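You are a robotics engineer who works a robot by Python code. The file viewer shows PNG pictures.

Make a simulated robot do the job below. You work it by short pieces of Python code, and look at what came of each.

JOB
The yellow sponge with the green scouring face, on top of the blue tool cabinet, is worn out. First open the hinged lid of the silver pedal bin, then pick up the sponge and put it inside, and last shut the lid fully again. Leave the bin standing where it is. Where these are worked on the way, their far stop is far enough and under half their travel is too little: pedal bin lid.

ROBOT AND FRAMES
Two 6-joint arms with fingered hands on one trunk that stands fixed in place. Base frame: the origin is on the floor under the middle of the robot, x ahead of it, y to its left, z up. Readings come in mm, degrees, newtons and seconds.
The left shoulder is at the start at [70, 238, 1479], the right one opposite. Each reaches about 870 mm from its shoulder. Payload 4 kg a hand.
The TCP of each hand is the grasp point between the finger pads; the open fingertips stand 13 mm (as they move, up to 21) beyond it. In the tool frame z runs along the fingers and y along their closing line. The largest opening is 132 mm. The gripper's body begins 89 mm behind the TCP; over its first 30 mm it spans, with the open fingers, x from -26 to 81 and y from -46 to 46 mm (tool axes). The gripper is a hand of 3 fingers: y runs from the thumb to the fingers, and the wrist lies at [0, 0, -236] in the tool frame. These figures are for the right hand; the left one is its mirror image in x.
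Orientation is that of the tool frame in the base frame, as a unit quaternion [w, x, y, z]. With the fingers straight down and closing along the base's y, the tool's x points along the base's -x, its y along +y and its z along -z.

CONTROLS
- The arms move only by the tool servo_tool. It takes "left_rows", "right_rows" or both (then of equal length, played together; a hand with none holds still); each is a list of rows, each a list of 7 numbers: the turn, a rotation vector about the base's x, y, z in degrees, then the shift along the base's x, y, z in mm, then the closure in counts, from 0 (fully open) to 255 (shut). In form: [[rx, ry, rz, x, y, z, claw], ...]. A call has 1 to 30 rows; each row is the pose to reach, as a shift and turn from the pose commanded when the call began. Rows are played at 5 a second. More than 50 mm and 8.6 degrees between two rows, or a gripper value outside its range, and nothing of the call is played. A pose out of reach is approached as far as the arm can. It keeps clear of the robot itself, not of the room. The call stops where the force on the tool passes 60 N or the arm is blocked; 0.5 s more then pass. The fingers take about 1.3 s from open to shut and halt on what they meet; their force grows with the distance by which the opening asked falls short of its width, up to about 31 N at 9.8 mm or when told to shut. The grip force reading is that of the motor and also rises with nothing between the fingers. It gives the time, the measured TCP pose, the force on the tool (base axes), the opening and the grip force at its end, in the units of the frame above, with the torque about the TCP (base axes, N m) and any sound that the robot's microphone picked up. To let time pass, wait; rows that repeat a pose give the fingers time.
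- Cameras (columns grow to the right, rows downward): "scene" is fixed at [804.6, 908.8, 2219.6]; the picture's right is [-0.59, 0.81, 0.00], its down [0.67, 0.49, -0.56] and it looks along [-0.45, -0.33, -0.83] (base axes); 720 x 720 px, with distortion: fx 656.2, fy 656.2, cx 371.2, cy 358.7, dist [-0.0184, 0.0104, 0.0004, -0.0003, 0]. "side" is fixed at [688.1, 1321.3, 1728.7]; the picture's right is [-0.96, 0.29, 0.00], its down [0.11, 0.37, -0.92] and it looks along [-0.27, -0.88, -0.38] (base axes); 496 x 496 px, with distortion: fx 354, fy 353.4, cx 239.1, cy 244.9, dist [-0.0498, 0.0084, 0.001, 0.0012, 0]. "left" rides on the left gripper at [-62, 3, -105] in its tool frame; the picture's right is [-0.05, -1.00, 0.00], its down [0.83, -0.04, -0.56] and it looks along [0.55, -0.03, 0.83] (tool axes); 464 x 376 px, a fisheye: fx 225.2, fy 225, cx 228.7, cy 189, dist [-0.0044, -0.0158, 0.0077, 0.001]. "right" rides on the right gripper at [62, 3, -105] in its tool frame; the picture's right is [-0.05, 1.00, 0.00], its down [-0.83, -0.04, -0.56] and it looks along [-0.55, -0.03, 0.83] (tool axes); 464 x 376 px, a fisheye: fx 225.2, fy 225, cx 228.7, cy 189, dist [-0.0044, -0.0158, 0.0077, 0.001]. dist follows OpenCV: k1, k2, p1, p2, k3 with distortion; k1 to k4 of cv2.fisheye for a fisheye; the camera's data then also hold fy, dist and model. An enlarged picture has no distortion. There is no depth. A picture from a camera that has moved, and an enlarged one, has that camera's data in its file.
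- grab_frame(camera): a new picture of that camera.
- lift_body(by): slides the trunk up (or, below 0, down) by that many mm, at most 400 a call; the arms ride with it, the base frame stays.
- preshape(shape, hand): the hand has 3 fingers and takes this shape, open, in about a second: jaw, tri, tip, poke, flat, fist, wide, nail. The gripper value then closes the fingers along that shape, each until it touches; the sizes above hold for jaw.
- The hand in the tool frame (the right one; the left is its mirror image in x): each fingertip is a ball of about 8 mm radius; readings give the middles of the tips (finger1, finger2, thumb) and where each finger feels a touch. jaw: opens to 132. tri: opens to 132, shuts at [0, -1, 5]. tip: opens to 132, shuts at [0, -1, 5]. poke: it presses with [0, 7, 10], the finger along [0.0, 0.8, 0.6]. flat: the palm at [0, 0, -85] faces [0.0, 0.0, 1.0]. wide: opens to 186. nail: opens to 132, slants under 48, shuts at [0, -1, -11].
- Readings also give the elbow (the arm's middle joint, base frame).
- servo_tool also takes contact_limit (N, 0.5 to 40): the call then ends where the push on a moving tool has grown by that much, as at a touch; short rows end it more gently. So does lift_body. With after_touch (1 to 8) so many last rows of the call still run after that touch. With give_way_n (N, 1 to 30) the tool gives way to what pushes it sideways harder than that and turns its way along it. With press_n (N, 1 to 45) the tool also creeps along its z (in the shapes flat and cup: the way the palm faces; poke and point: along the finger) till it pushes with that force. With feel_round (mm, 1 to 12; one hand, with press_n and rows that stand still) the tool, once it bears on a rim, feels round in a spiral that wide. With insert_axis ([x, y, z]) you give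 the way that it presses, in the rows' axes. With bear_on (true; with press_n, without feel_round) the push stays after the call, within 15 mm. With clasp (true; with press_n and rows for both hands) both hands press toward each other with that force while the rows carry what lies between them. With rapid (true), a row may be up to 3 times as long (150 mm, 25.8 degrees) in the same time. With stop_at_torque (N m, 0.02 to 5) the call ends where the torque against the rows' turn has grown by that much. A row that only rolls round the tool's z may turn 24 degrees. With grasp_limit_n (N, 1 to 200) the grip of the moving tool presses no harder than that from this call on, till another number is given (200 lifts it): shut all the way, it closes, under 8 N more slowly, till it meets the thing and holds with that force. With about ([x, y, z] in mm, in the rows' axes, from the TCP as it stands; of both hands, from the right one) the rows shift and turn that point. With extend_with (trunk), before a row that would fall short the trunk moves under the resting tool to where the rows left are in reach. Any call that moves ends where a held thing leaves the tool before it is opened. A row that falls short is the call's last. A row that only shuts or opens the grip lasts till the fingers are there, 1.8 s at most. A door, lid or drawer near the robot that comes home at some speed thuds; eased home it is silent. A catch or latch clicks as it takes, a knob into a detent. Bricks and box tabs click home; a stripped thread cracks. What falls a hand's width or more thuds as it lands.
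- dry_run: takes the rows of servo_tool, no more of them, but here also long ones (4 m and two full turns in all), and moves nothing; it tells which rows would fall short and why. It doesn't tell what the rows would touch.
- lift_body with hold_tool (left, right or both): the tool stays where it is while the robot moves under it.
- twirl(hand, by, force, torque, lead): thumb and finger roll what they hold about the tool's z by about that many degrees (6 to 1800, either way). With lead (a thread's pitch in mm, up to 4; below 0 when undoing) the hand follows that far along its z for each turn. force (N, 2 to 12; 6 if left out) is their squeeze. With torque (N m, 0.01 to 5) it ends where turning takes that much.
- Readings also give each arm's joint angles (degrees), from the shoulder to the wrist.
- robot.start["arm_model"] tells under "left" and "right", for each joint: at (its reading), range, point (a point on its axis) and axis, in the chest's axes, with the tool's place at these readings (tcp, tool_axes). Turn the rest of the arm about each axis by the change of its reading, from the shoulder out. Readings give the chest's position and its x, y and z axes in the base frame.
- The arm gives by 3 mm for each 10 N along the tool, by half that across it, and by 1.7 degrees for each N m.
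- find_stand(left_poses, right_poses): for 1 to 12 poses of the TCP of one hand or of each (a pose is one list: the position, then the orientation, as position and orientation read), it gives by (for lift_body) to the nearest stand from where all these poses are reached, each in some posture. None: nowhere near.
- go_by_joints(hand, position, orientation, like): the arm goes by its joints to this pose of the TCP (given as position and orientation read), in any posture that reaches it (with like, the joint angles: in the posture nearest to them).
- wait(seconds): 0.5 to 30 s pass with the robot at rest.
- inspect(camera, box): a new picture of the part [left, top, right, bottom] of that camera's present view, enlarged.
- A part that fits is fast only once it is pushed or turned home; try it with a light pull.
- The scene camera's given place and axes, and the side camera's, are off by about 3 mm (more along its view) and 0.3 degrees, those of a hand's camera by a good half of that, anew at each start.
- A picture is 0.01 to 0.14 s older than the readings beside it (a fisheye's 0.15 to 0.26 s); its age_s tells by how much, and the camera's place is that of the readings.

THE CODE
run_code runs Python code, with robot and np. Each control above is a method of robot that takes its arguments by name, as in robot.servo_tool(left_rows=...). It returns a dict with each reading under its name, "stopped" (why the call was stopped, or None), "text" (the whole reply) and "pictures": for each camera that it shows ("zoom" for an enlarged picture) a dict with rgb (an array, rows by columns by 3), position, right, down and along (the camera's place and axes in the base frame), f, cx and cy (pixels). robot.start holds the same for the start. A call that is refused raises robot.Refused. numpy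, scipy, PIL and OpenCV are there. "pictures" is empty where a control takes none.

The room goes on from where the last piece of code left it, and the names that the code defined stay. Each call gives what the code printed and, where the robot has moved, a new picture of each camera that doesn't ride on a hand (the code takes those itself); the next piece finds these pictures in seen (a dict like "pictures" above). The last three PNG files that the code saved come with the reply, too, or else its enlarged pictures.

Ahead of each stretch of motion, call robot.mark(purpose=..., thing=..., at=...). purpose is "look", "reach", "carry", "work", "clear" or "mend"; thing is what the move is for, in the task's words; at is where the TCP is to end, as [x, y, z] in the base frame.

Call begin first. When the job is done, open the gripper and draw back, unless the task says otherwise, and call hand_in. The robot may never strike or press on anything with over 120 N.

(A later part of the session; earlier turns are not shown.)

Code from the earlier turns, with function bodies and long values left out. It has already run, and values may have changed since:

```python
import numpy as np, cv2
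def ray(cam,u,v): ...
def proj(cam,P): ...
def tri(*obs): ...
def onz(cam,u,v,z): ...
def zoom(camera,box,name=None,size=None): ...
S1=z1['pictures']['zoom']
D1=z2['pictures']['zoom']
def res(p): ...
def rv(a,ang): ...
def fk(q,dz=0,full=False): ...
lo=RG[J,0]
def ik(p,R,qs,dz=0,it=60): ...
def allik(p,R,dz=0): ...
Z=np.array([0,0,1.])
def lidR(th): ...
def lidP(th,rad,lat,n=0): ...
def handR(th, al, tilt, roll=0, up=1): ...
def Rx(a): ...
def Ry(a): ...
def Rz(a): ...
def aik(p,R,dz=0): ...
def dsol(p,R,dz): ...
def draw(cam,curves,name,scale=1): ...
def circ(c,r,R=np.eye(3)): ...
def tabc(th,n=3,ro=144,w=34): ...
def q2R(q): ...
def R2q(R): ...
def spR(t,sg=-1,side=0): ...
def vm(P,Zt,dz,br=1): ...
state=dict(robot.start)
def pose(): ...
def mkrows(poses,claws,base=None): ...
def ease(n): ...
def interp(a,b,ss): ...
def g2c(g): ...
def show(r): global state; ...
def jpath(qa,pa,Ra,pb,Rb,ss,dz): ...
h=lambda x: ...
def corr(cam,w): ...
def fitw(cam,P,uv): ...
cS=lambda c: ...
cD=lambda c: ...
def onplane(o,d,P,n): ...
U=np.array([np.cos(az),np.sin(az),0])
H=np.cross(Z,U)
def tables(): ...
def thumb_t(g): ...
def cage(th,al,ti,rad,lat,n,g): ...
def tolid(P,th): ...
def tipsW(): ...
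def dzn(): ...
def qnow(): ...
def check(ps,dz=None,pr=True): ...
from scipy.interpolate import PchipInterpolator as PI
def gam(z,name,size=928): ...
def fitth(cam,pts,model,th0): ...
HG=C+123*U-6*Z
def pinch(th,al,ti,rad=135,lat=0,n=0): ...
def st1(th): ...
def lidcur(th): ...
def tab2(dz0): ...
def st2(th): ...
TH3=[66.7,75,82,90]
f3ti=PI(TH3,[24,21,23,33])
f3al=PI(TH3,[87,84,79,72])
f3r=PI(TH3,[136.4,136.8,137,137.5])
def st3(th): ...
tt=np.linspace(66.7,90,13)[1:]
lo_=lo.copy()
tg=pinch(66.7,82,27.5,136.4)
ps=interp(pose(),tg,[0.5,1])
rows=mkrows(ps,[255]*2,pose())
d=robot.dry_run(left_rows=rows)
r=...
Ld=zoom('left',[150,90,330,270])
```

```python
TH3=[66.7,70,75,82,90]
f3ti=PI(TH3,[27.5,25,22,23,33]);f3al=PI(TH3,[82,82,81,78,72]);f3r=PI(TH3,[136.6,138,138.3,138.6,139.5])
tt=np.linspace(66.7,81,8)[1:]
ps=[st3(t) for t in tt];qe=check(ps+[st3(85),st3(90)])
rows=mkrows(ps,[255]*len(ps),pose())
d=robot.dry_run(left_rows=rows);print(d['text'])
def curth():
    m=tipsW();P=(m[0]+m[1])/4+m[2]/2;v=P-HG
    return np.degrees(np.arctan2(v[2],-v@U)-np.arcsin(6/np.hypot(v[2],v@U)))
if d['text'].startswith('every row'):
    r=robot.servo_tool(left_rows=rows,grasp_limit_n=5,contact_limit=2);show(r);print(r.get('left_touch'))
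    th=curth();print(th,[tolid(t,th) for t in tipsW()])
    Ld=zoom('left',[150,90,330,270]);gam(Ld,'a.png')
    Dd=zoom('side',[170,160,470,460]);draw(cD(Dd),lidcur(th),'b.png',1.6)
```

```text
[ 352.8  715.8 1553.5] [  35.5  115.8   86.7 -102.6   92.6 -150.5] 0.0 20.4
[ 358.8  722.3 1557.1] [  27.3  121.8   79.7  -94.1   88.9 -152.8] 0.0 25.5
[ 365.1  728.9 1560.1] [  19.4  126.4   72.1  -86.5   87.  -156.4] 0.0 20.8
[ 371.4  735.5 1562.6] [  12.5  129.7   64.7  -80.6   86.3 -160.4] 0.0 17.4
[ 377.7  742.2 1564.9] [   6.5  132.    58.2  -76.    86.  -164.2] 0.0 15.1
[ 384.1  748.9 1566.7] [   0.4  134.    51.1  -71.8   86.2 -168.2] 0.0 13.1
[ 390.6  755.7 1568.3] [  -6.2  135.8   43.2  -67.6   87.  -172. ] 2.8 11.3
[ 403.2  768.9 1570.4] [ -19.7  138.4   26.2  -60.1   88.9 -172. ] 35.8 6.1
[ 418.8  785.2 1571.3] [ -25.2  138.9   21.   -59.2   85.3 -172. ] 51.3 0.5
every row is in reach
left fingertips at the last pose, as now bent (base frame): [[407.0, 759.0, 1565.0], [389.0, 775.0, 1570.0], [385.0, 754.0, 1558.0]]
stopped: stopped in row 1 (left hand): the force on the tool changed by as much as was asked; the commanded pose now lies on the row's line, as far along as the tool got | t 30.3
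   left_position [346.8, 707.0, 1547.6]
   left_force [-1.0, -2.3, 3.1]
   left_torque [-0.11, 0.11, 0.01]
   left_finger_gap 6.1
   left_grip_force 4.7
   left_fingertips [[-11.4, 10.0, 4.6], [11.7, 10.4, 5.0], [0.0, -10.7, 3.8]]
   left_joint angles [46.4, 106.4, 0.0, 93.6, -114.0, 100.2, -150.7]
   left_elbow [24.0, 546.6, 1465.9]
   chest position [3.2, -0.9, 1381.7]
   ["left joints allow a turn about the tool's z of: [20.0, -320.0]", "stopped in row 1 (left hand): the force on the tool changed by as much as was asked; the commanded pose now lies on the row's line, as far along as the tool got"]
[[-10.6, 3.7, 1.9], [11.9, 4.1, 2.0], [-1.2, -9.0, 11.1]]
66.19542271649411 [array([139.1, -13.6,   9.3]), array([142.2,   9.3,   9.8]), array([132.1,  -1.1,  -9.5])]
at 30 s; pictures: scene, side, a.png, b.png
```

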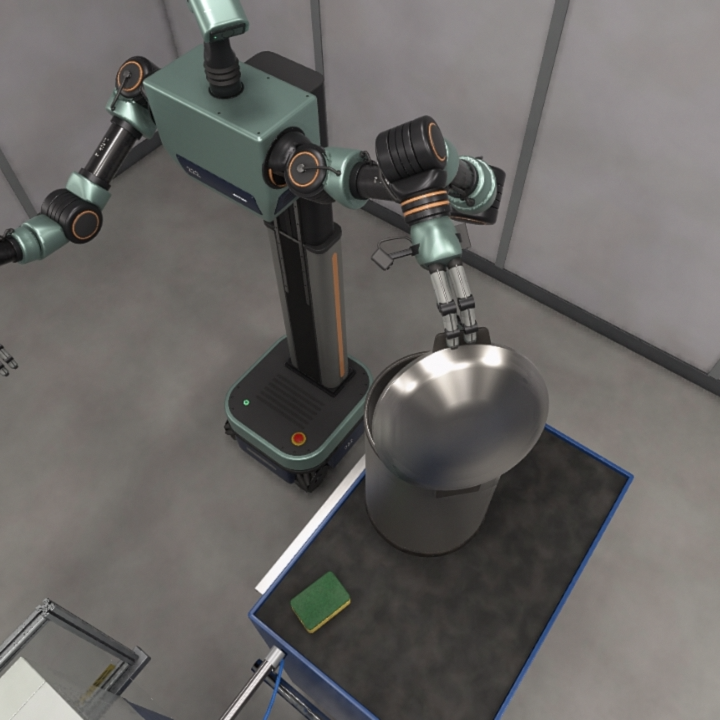

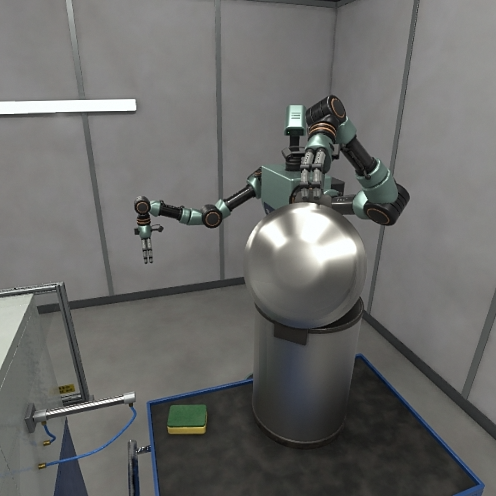

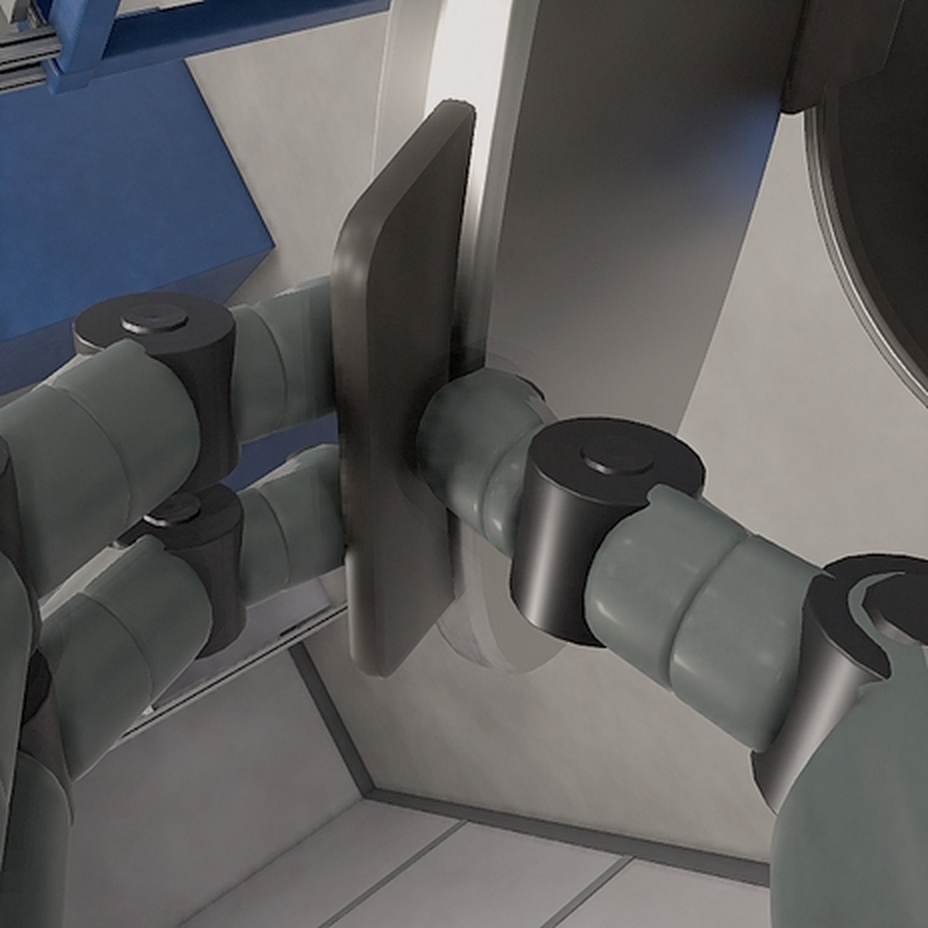

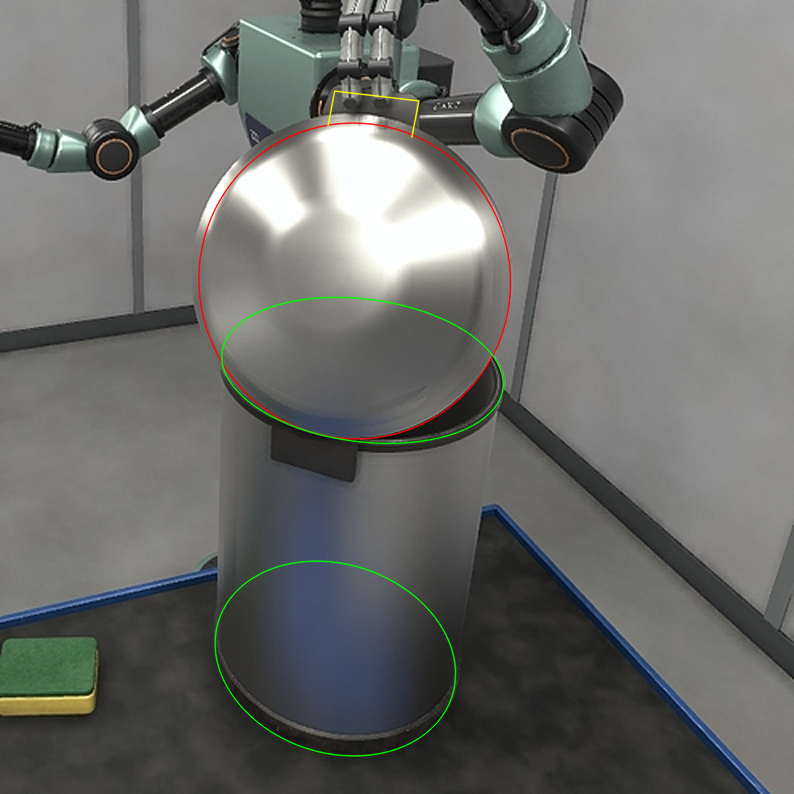

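```python
def mintilt(th,al,dz):
    for ti in np.arange(15,70,1.):
        p,R=pinch(th,al,ti,138.5);q,e=ik(p,R,[15,130,65,-80,86,-160],dz,100)
        if e<0.5 and q[5]>-167.5 and q[1]<144.5: return int(ti)
for th in (75,80,85,90,95,100): print(th,[(al,mintilt(th,al,dzn())) for al in (85,70,55,40)])
TH3=[66.2,70,75]
f3ti=PI(TH3,[27.5,25.5,24]);f3al=PI(TH3,[82,81,79]);f3r=PI(TH3,[136.4,138,138.4])
tt=np.linspace(66.2,75,5)[1:]
ps=[st3(t) for t in tt];qe=check(ps)
rows=mkrows(ps,[255]*len(ps),pose())
d=robot.dry_run(left_rows=rows);print(d['text'])
if d['text'].startswith('every row'):
    r=robot.servo_tool(left_rows=rows,grasp_limit_n=5,contact_limit=4);show(r);print(r.get('left_touch'))
    th=curth();print(th,[tolid(t,th) for t in tipsW()])
    Ld=zoom('left',[150,90,330,270]);gam(Ld,'a.png')
    Dd=zoom('side',[170,160,470,460]);draw(cD(Dd),lidcur(th),'b.png',1.6)
```

```text
75 [(85, 17), (70, 15), (55, 15), (40, 15)]
80 [(85, 27), (70, 24), (55, 20), (40, 16)]
85 [(85, 36), (70, 35), (55, 33), (40, 30)]
90 [(85, 46), (70, 47), (55, 47), (40, None)]
95 [(85, 55), (70, 58), (55, None), (40, None)]
100 [(85, 65), (70, None), (55, None), (40, None)]
[ 351.8  714.7 1552.8] [  36.8  114.7   88.  -104.5   93.5 -150.2] 0.0 19.3
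[ 358.3  721.6 1556.7] [  28.4  121.    81.6  -96.5   89.3 -152. ] 0.0 25.4
[ 365.   728.6 1560. ] [  21.1  125.5   74.9  -90.    87.  -155. ] 0.0 21.8
[ 371.8  735.7 1562.8] [  14.1  129.    68.1  -84.3   85.7 -158.6] 0.0 18.2
every row is in reach
left fingertips at the last pose, as now bent (base frame): [[389.0, 740.0, 1562.0], [371.0, 755.0, 1567.0], [368.0, 736.0, 1554.0]]
stopped: stopped in row 1 (left hand): the force on the tool changed by as much as was asked; the commanded pose now lies on the row's line, as far along as the tool got | t 31.2
   left_position [346.9, 706.6, 1547.9]
   left_force [-0.7, -1.8, 3.1]
   left_torque [-0.08, 0.05, 0.04]
   left_finger_gap 6.3
   left_grip_force 4.9
   left_fingertips [[-11.4, 10.0, 4.6], [11.7, 10.4, 5.0], [0.0, -10.7, 3.8]]
   left_joint angles [46.7, 106.2, 0.0, 93.6, -114.0, 100.3, -150.9]
   left_elbow [25.8, 545.0, 1465.8]
   chest position [3.3, -1.1, 1381.7]
   ["left joints allow a turn about the tool's z of: [20.0, -320.0]", "stopped in row 1 (left hand): the force on the tool changed by as much as was asked; the commanded pose now lies on the row's line, as far along as the tool got"]
[[-11.0, 4.3, 2.5], [11.4, 3.7, 2.6], [-0.3, -9.3, 10.4]]
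66.1762243671603 [array([139.4, -14. ,   9.3]), array([142.5,   8.9,   9.8]), array([132.5,  -1.5,  -9.6])]
at 31 s; pictures: scene, side, a.png, b.png
```

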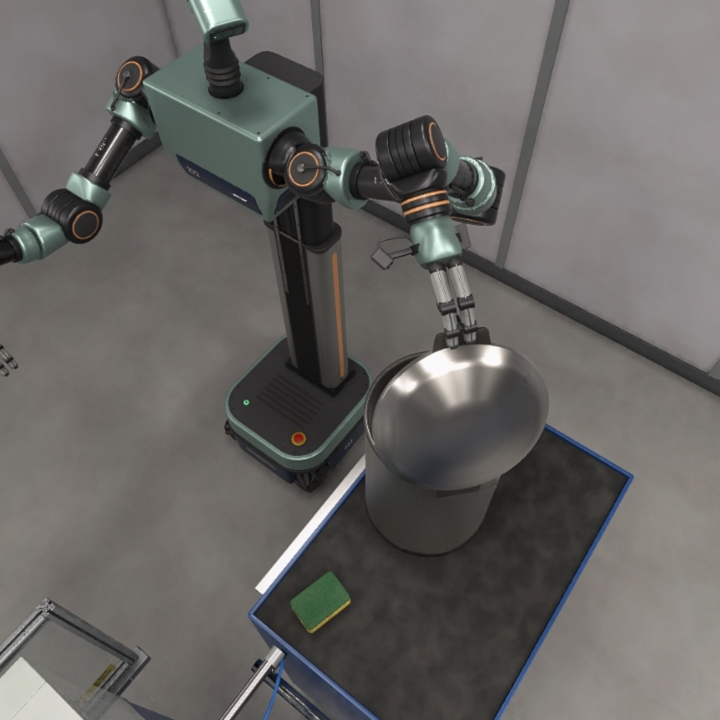

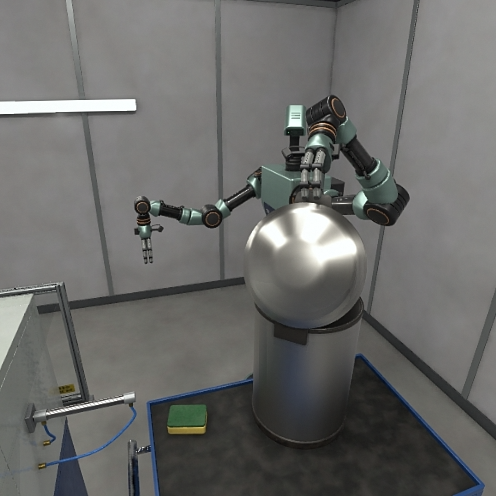

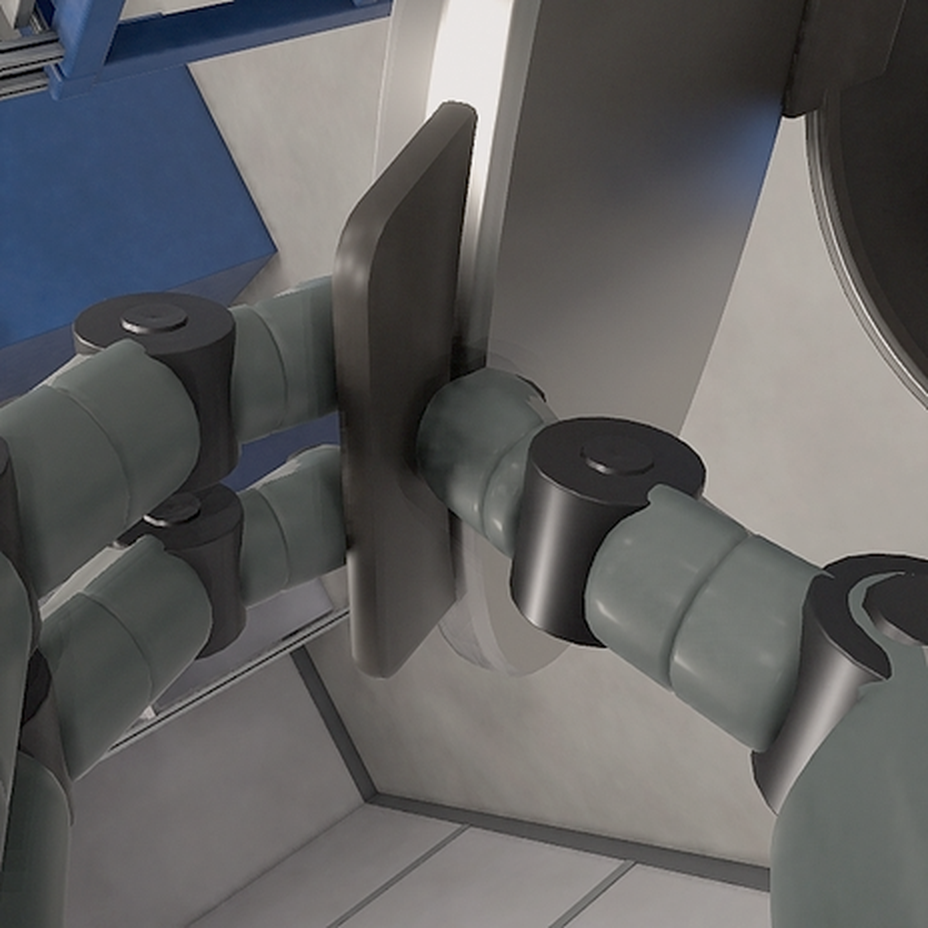

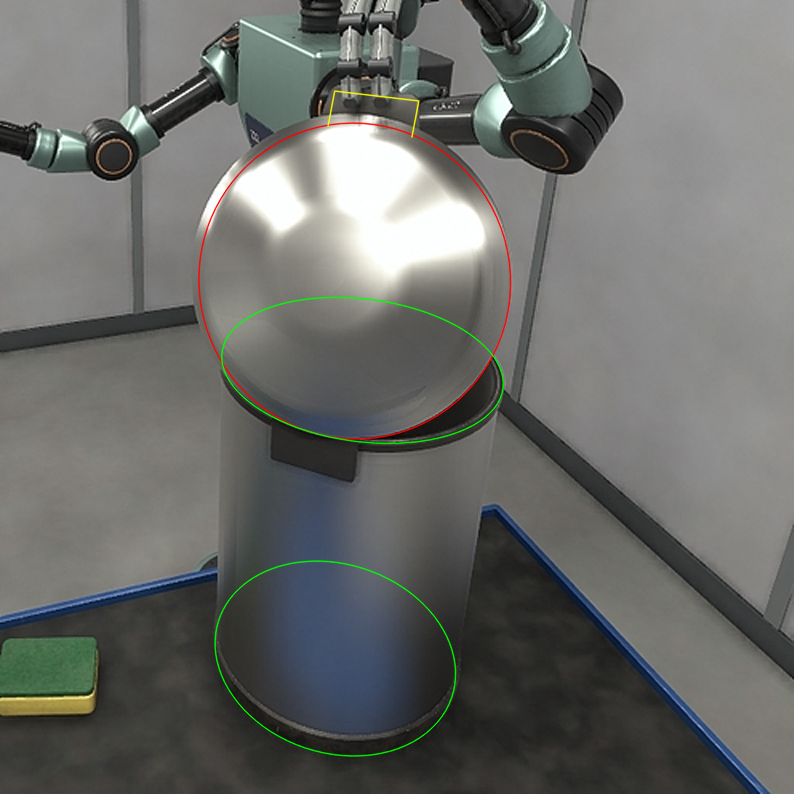

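```python
def binshift():
    out=[]
    for cam,box,ref,rois in (('side',[230,250,390,460],D1,[(150,190,250,230),(100,380,340,475),(320,200,375,330)]),('scene',[340,320,560,570],S1,[(305,485,460,520),(150,600,450,700)])):
        z=zoom(cam,box)
        a=cv2.cvtColor(ref['rgb'],cv2.COLOR_RGB2GRAY).astype(np.float32);b=cv2.cvtColor(z['rgb'],cv2.COLOR_RGB2GRAY).astype(np.float32)
        a=cv2.Laplacian(cv2.GaussianBlur(a,(0,0),1.5),cv2.CV_32F);b=cv2.Laplacian(cv2.GaussianBlur(b,(0,0),1.5),cv2.CV_32F)
        for x0,y0,x1,y1 in rois:
            m=cv2.matchTemplate(b[y0-12:y1+12,x0-12:x1+12],a[y0:y1,x0:x1],cv2.TM_CCOEFF_NORMED)
            j,i=np.unravel_index(m.argmax(),m.shape);out.append((cam,int(i-12),int(j-12),round(float(m.max()),2)))
    return out
def ftr(th):
    F=np.array(state['left_force']);return 'tangential %.1f radial %.1f lateral %.1f'%(F@(lidR(th)@Z),F@(lidR(th)@-U),F@H)
print(binshift())
ps=[st3(t) for t in (67.3,68.7,68.7,68.7)]
rows=mkrows(ps,[255]*len(ps),pose());print(np.array(rows))
r=robot.servo_tool(left_rows=rows,grasp_limit_n=5);show(r);print(r.get('left_touch'));print([l for l in r['text'].split('\n') if 'force' in l])
th=curth();print(th,[tolid(t,th) for t in tipsW()],ftr(th))
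print(binshift())
Dd=zoom('side',[170,160,470,460]);draw(cD(Dd),lidcur(th),'b.png',1.6)
```

```text
[('side', 0, 0, 0.99), ('side', 0, 0, 0.99), ('side', 0, 0, 0.98), ('scene', 0, 0, 0.62), ('scene', 0, 0, 0.96)]
[[ -0.6   0.9   0.    1.7   4.8   2.5 255. ]
 [ -2.    2.6   0.3   5.8   9.    5.5 255. ]
 [ -2.    2.6   0.3   5.8   9.    5.5 255. ]
 [ -2.    2.6   0.3   5.8   9.    5.5 255. ]]
stopped: None | t 32.3
   left_position [354.6, 715.6, 1553.7]
   left_force [0.5, -3.7, 4.2]
   left_torque [-0.11, 0.04, -0.04]
   left_finger_gap 6.3
   left_grip_force 5.5
   left_fingertips [[-11.4, 10.0, 4.6], [11.7, 10.4, 5.0], [0.0, -10.7, 3.8]]
   left_joint angles [36.3, 115.3, 0.0, 87.3, -103.7, 93.1, -150.4]
   left_elbow [14.0, 525.5, 1511.6]
   chest position [4.1, -1.5, 1381.0]
   ["left joints allow a turn about the tool's z of: [20.0, -320.0]"]
[[-10.8, 3.6, 1.4], [11.8, 4.2, 2.2], [-1.1, -9.3, 11.3]]
['left_force: [0.5, -3.7, 4.2]', 'left_mean force: [1.51, -4.27, 3.24]', 'left_grip_force: 5.5', 'right_force: [0.0, 0.9, -0.6]', 'right_mean force: [0.2, 0.08, -0.27]', 'right_grip_force: 0.1']
69.02560151661926 [array([140.4, -13.4,   9.3]), array([143.6,   9.5,   9.8]), array([133.6,  -0.9,  -9.6])] tangential -0.7 radial 4.8 lateral -2.9
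[('side', 0, 0, 0.98), ('side', 0, 0, 0.98), ('side', 0, 0, 0.98), ('scene', 1, 0, 0.6), ('scene', 0, 0, 0.93)]
at 32 s; pictures: scene, side, b.png
```

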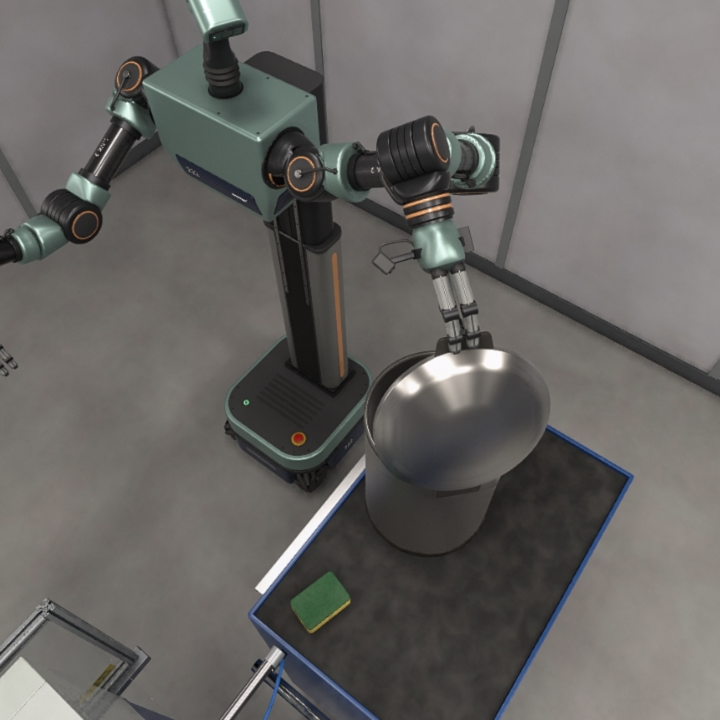

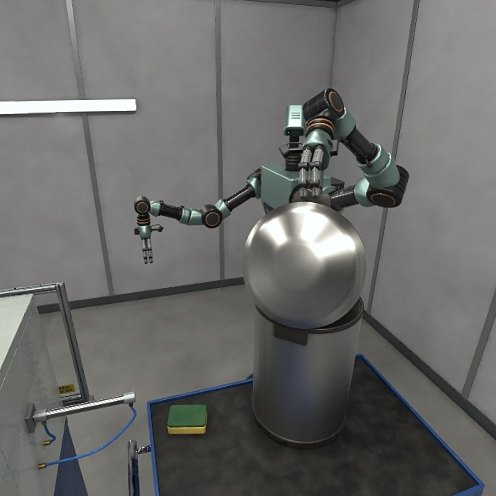

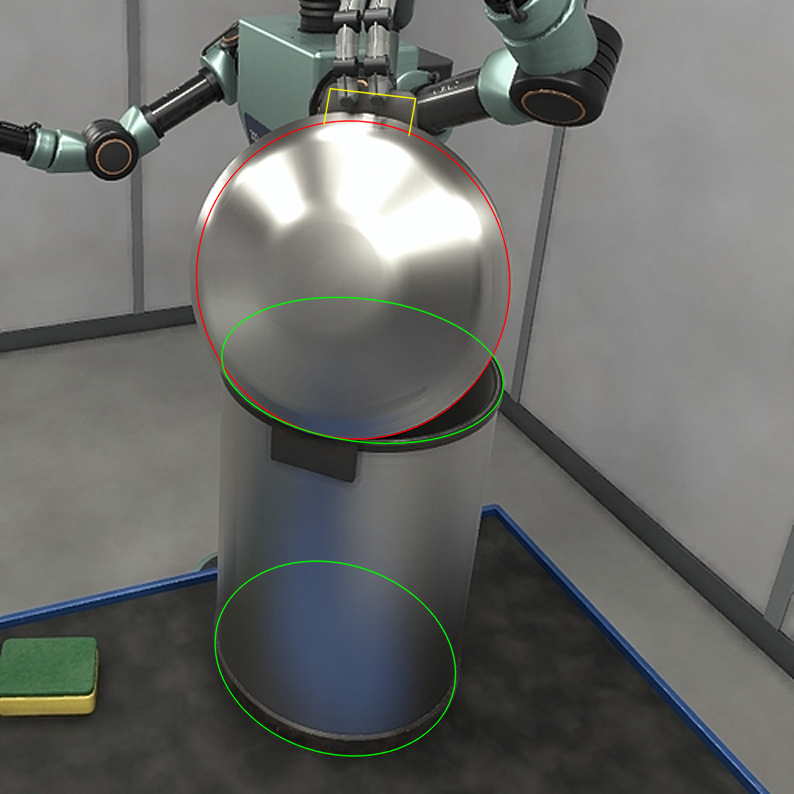

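```python
TH3=[69,72,76,80,84]
f3ti=PI(TH3,[26,24.5,24,27,33]);f3al=PI(TH3,[81,80,79,77,75]);f3r=PI(TH3,[137.8,139.2,139.6,140,141])
tt=np.linspace(69,84,8)[1:]
ps=[st3(t) for t in tt];qe=check(ps)
rows=mkrows(ps,[255]*len(ps),pose())
d=robot.dry_run(left_rows=rows);print(d['text'])
if d['text'].startswith('every row'):
    r=robot.servo_tool(left_rows=rows,grasp_limit_n=5,contact_limit=7);show(r);print(r.get('left_touch'))
    th=curth();print(th,[tolid(t,th) for t in tipsW()],ftr(th));print(binshift())
    Ld=zoom('left',[150,90,330,270]);gam(Ld,'a.png')
    Dd=zoom('side',[170,160,470,460]);draw(cD(Dd),lidcur(th),'b.png',1.6)
```

```text
[ 359.8  723.1 1558.4] [  25.7  123.    79.4  -94.1   88.5 -152.9] 0.0 24.3
[ 366.3  730.  1561.7] [  19.1  126.8   73.   -88.1   86.6 -156. ] 0.0 20.4
[ 372.9  736.9 1564.4] [  12.8  129.8   66.4  -82.8   85.5 -159.6] 0.0 17.4
[ 379.6  743.9 1566.7] [   7.5  131.9   60.7  -79.1   84.8 -163. ] 0.0 15.3
[ 386.2  750.9 1568.6] [   4.1  133.    57.2  -77.5   83.7 -165.2] 0.0 14.2
[ 392.9  757.9 1570.3] [   1.4  133.6   54.6  -76.5   82.3 -167.1] 0.0 13.5
[ 399.5  764.9 1571.9] [   0.3  133.6   53.9  -77.    80.3 -168.1] 0.0 13.5
every row is in reach
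left fingertips at the last pose, as now bent (base frame): [[414.0, 769.0, 1570.0], [397.0, 784.0, 1576.0], [393.0, 766.0, 1562.0]]
stopped: None | t 35.5
   left_position [397.8, 766.9, 1570.4]
   left_force [0.1, -2.9, 3.4]
   left_torque [-0.2, 0.13, 0.08]
   left_finger_gap 6.4
   left_grip_force 4.8
   left_fingertips [[-11.8, 11.6, 4.8], [11.7, 10.4, 5.0], [0.5, -10.8, 3.5]]
   left_joint angles [1.2, 133.1, 0.0, 54.2, -77.7, 80.7, -168.4]
   left_elbow [94.8, 472.1, 1600.0]
   chest position [4.2, 0.7, 1381.8]
   ["left joints allow a turn about the tool's z of: [0.0, -340.0]"]
[[-12.3, 6.3, 2.1], [11.5, 5.4, 1.7], [-0.3, -11.9, 12.1]]
84.09969104791764 [array([142.5, -10.4,  10. ]), array([147.9,  12.5,   9.1]), array([135.1,   4.3,  -9.5])] tangential -1.7 radial 3.6 lateral -2.1
[('side', 2, 2, 0.91), ('side', 1, 2, 0.93), ('side', 0, 0, 0.93), ('scene', 5, 3, 0.51), ('scene', 2, 2, 0.78)]
at 36 s; pictures: scene, side, a.png, b.png
```

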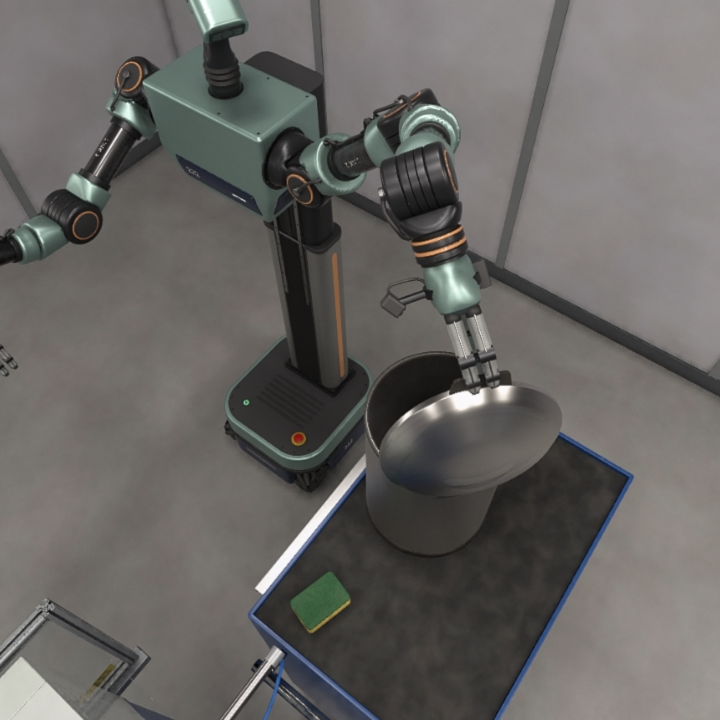

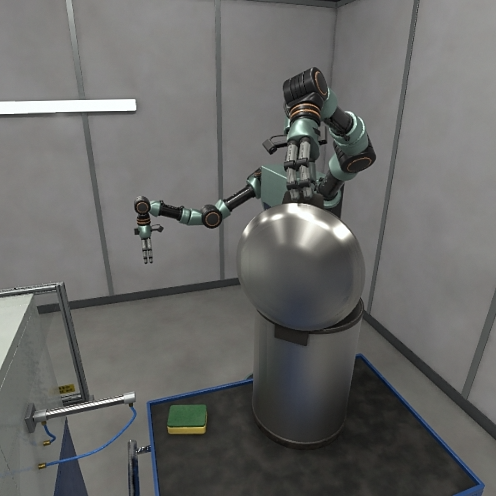

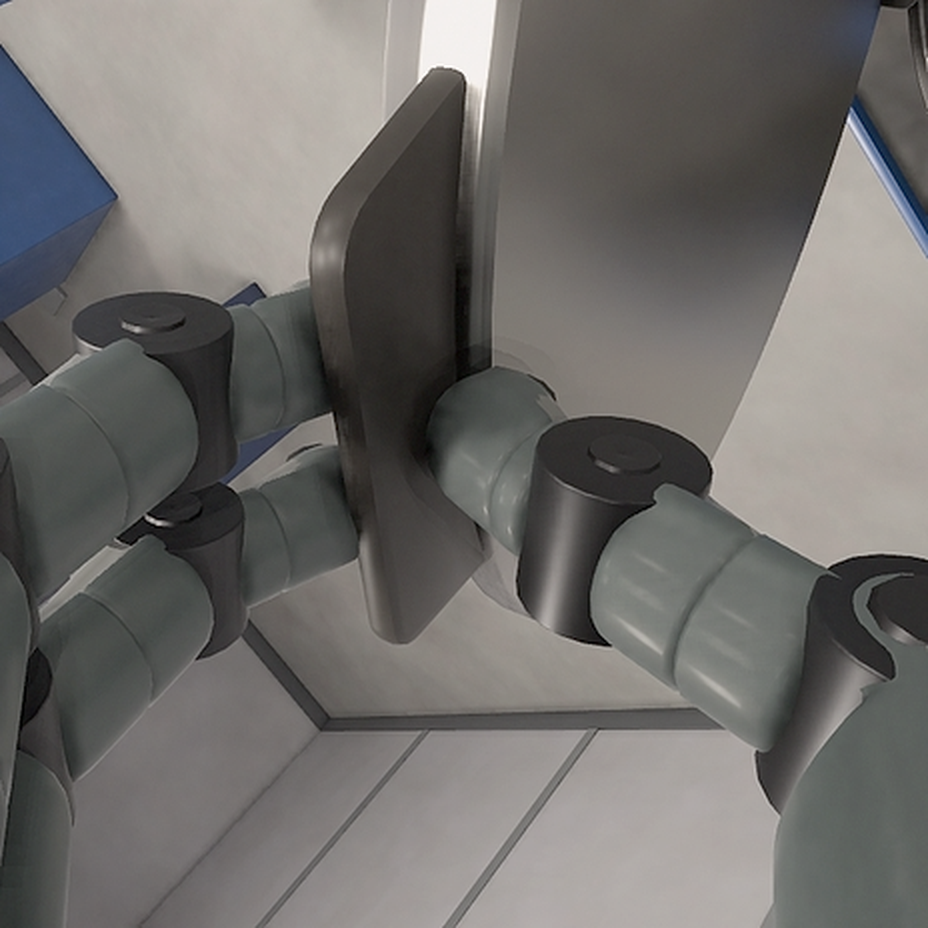

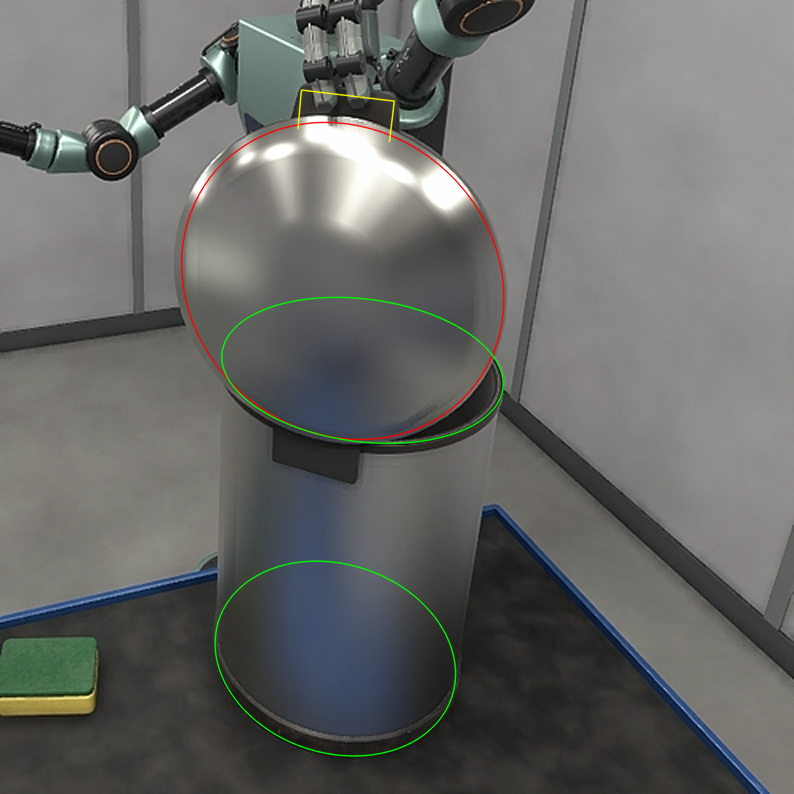

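```python
r=robot.wait(seconds=1.0);show(r);print([l for l in r['text'].split('\n') if 'force' in l])
F=np.array(r.get('left_mean force',r['left_force']));th=curth()
print('mean: tangential %.2f radial %.2f lateral %.2f'%(F@(lidR(th)@Z),F@(lidR(th)@-U),F@H));print(binshift())
zz=zoom('side',[230,250,390,460])
a=D1['rgb'];b=zz['rgb']
mix=np.stack([cv2.cvtColor(a,cv2.COLOR_RGB2GRAY),cv2.cvtColor(b,cv2.COLOR_RGB2GRAY),cv2.cvtColor(b,cv2.COLOR_RGB2GRAY)],-1)
gam({'rgb':mix},'a.png',992)
zz=zoom('scene',[340,320,560,570]);a=S1['rgb'];b=zz['rgb']
mix=np.stack([cv2.cvtColor(a,cv2.COLOR_RGB2GRAY),cv2.cvtColor(b,cv2.COLOR_RGB2GRAY),cv2.cvtColor(b,cv2.COLOR_RGB2GRAY)],-1)
gam({'rgb':mix},'b.png',992)
Le=robot.grab_frame(camera='left')['pictures']['left'];draw(Le,lidcur(th),'c.png',2)
```

```text
stopped: None | t 36.5
   left_position [397.8, 766.9, 1570.4]
   left_force [2.0, -1.9, 1.9]
   left_torque [-0.22, 0.08, 0.05]
   left_finger_gap 6.4
   left_grip_force 4.7
   left_fingertips [[-11.8, 11.6, 4.8], [11.7, 10.4, 5.0], [0.5, -10.8, 3.5]]
   left_joint angles [1.3, 133.1, 0.0, 54.3, -77.8, 80.7, -168.3]
   left_elbow [94.8, 472.1, 1600.0]
   chest position [4.1, 0.9, 1381.8]
   []
['left_force: [2.0, -1.9, 1.9]', 'left_mean force: [1.05, -2.2, 2.13]', 'left_grip_force: 4.7', 'right_force: [-0.6, -0.1, -0.1]', 'right_mean force: [0.2, 0.05, -0.15]', 'right_grip_force: 0.1']
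mean: tangential -0.66 radial 2.21 lateral -2.27
[('side', 2, 2, 0.91), ('side', 1, 2, 0.93), ('side', 0, 0, 0.93), ('scene', 5, 3, 0.51), ('scene', 2, 2, 0.79)]
at 36 s; pictures: scene, side, a.png, b.png, c.png
```

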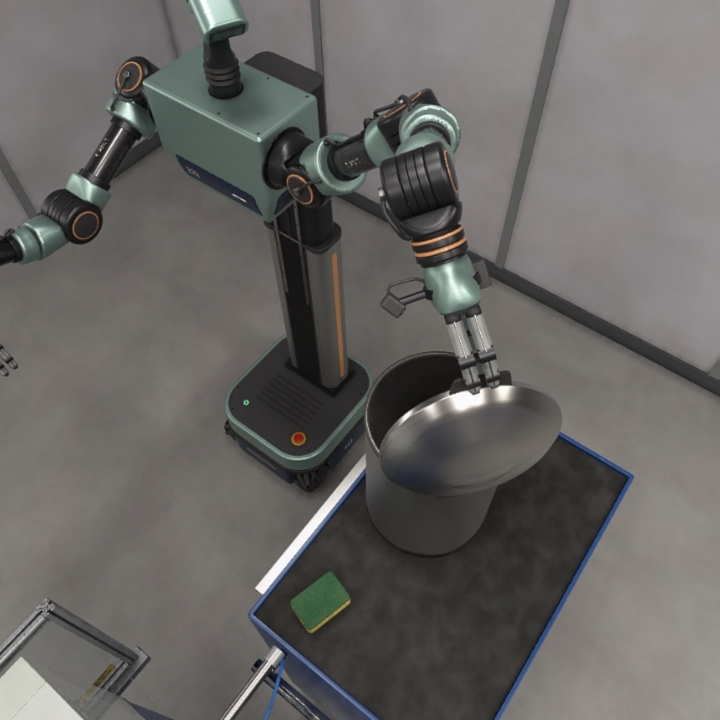

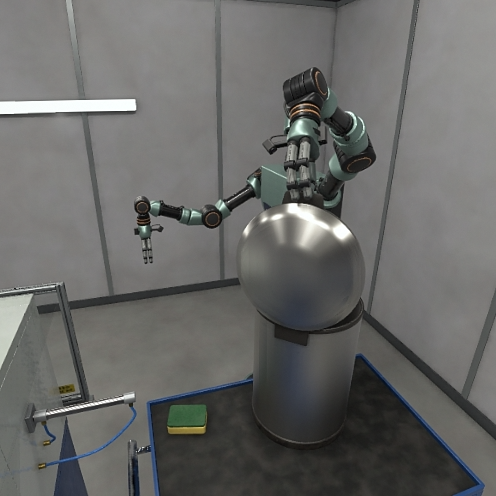

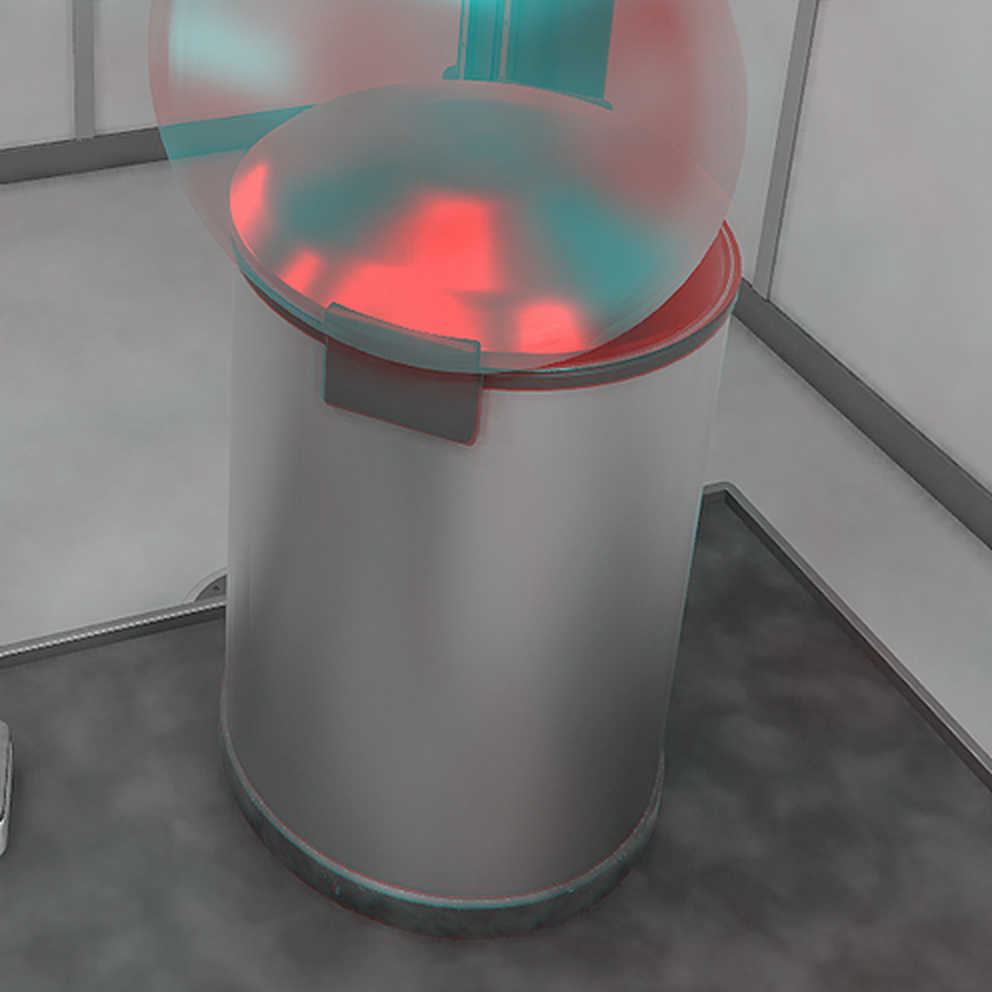

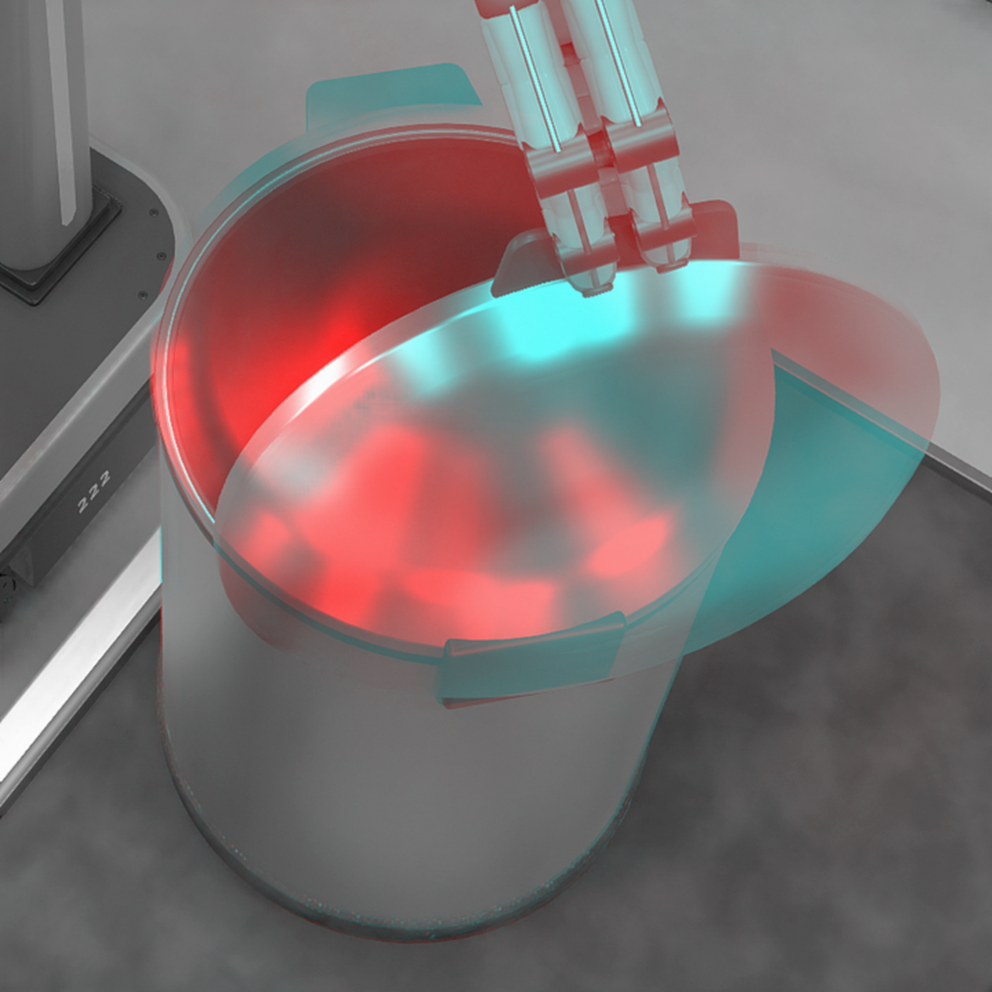

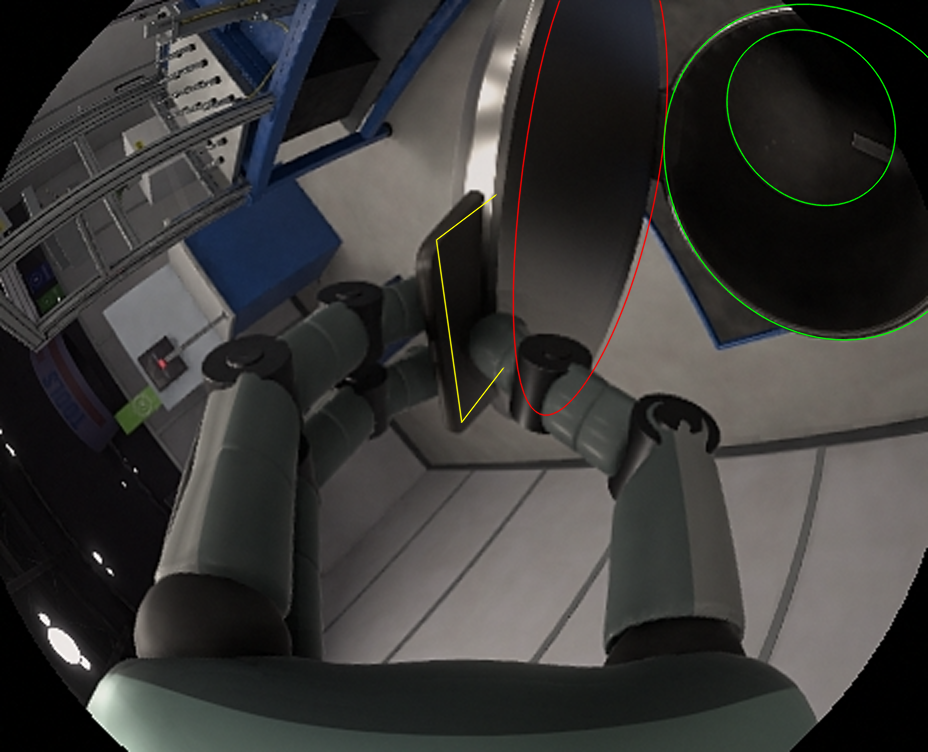

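```python
TH4=[84.1,86,90,95,100,105,110]
f4ti=PI(TH4,[33,37,45,54,63,71,79]);f4al=PI(TH4,[75,76,79,82,85,87,88]);f4ro=PI(TH4,[0,1,3,5,6,7,8])
def st4(th,g=24,rad=137,n=-10.5):
    R=handR(th,float(f4al(th)),float(f4ti(th)),float(f4ro(th)));return lidP(th,rad,3,n)-R@thumb_t(g),R
_=check([st4(t) for t in (84.1,86,88,90,93,96,100,105,110)])
for t in (86,90,100,110):
    p,R=st4(t);print(t,[tolid(p+R@np.array(v),t) for v in ((-12,20.3,5),(12,20.3,5),(0,-21,3.8))])
```

```text
[ 404.1  770.  1578.8] [  -3.3  134.9   49.   -73.9   79.9 -170.8] 0.0 12.2
[ 409.9  775.5 1580.1] [  -2.7  134.2   49.3  -74.    77.4 -172. ] 0.0 12.9
[ 415.8  781.5 1581.2] [  -2.2  133.3   49.1  -73.6   74.9 -172. ] 4.3 13.8
[ 421.6  787.6 1581.9] [  -2.   132.5   48.7  -73.    72.5 -172. ] 8.6 14.6
[ 430.4  796.9 1582.3] [  -2.6  131.6   47.4  -71.7   69.2 -172. ] 15.4 15.5
[ 439.1  806.3 1582. ] [  -3.3  130.7   46.2  -70.3   65.9 -172. ] 20.2 16.4
[ 450.4  819.  1580.5] [  -4.3  129.4   44.8  -68.9   61.4 -172. ] 22.9 17.7
[ 464.7  834.6 1576.5] [  -7.7  128.5   41.6  -65.5   56.4 -172. ] 30.1 18.6
[ 478.9  849.7 1570.5] [ -11.3  127.6   38.9  -62.6   51.4 -172. ] 37.1 18.7
86 [array([156.9, -15.3,  23. ]), array([163. ,   7.9,  23.4]), array([136.9,   2.8, -10.5])]
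90 [array([161.6, -16.4,  19.1]), array([167.1,   7. ,  19.9]), array([137. ,   2.8, -10.5])]
100 [array([170.3, -16.4,   8.6]), array([174.7,   7.2,   9.8]), array([137. ,   2.8, -10.5])]
110 [array([174.6, -16.2,  -1.8]), array([178.7,   7.5,  -1.2]), array([137. ,   2.8, -10.5])]
at 36 s; pictures: none, as the robot has not moved
```

```python
f4ro=PI(TH4,[0,-1,-4,-8,-11,-14,-17])
_=check([st4(t) for t in (84.1,86,88,90,93,96,100,105,110)])
robot.mark(purpose='work',thing='pedal bin lid',at=[float(x) for x in st4(100)[0]])
ps=[st4(84.4,14,137.5,-11),st4(85,24,138,-11),st4(85.6,24,138,-10.5)]
rows=mkrows(ps,[g2c(14),g2c(24),g2c(24)],pose());print(np.array(rows))
d=robot.dry_run(left_rows=rows);print(d['text'])
if d['text'].startswith('every row'):
    r=robot.servo_tool(left_rows=rows);show(r);print(r.get('left_touch'))
    print([tolid(t,85.6) for t in tipsW()],ftr(85.6));print(binshift())
    Ld=zoom('left',[150,90,330,270]);gam(Ld,'a.png')
    Sd=zoom('scene',[340,290,610,560]);draw(cS(Sd),lidcur(85.6),'b.png',1.2)
```

```text
[ 404.1  770.  1578.8] [  -3.3  134.9   49.   -73.9   79.9 -170.8] 0.0 12.2
[ 409.3  776.  1580.3] [  -2.6  134.2   49.2  -74.    77.5 -170.1] 0.0 13.0
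[ 414.6  782.6 1581.5] [  -2.2  133.3   48.9  -73.6   75.  -169.1] 0.0 13.8
[ 419.8  789.3 1582.4] [  -2.   132.4   48.3  -72.9   72.6 -167.9] 0.0 14.7
[ 427.6  799.6 1582.9] [  -2.5  131.5   46.8  -71.6   69.4 -166.3] 0.0 15.7
[ 435.4  809.8 1582.6] [  -3.2  130.5   45.4  -70.2   66.1 -164.7] 0.0 16.6
[ 445.9  823.2 1580.9] [  -4.2  129.1   44.   -68.7   61.6 -162.6] 0.0 18.0
[ 459.   839.8 1576.6] [  -7.6  128.1   40.6  -65.1   56.7 -161. ] 0.0 19.0
[ 472.1  855.8 1570.3] [ -11.1  127.1   37.7  -62.    51.7 -159.3] 0.0 17.6
[[  0.2  -0.6  -0.1   3.6   1.3   6.  228. ]
 [  0.4  -1.4  -0.2   8.4   5.5  10.1 208.6]
 [  0.6  -2.3  -0.3  10.4   7.8  10.6 208.6]]
every row is in reach
left fingertips at the last pose, as now bent (base frame): [[426.0, 777.0, 1582.0], [407.0, 792.0, 1587.0], [403.0, 773.0, 1572.0]]
stopped: None | t 38.3
   left_position [407.3, 777.3, 1581.7]
   left_force [-0.4, 0.8, -1.0]
   left_torque [0.0, 0.03, 0.02]
   left_finger_gap 23.8
   left_grip_force 0.0
   left_fingertips [[-12.3, 20.1, 5.8], [12.7, 20.2, 4.2], [-0.3, -20.5, 4.4]]
   left_joint angles [-1.5, 134.1, 0.0, 50.0, -75.0, 78.1, -169.9]
   left_elbow [105.4, 468.6, 1605.4]
   chest position [3.7, 2.3, 1381.9]
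   ["left joints allow a turn about the tool's z of: [0.0, -340.0]"]
None
[array([157.9, -11.6,  25.4]), array([165.1,  12.3,  24.1]), array([138.2,   5. ,  -8.3])] tangential 0.2 radial -1.0 lateral 0.8
[('side', 2, 2, 0.9), ('side', 1, 2, 0.93), ('side', 0, 0, 0.93), ('scene', 4, 3, 0.27), ('scene', 2, 2, 0.78)]
at 38 s; pictures: scene, side, a.png, b.png
```

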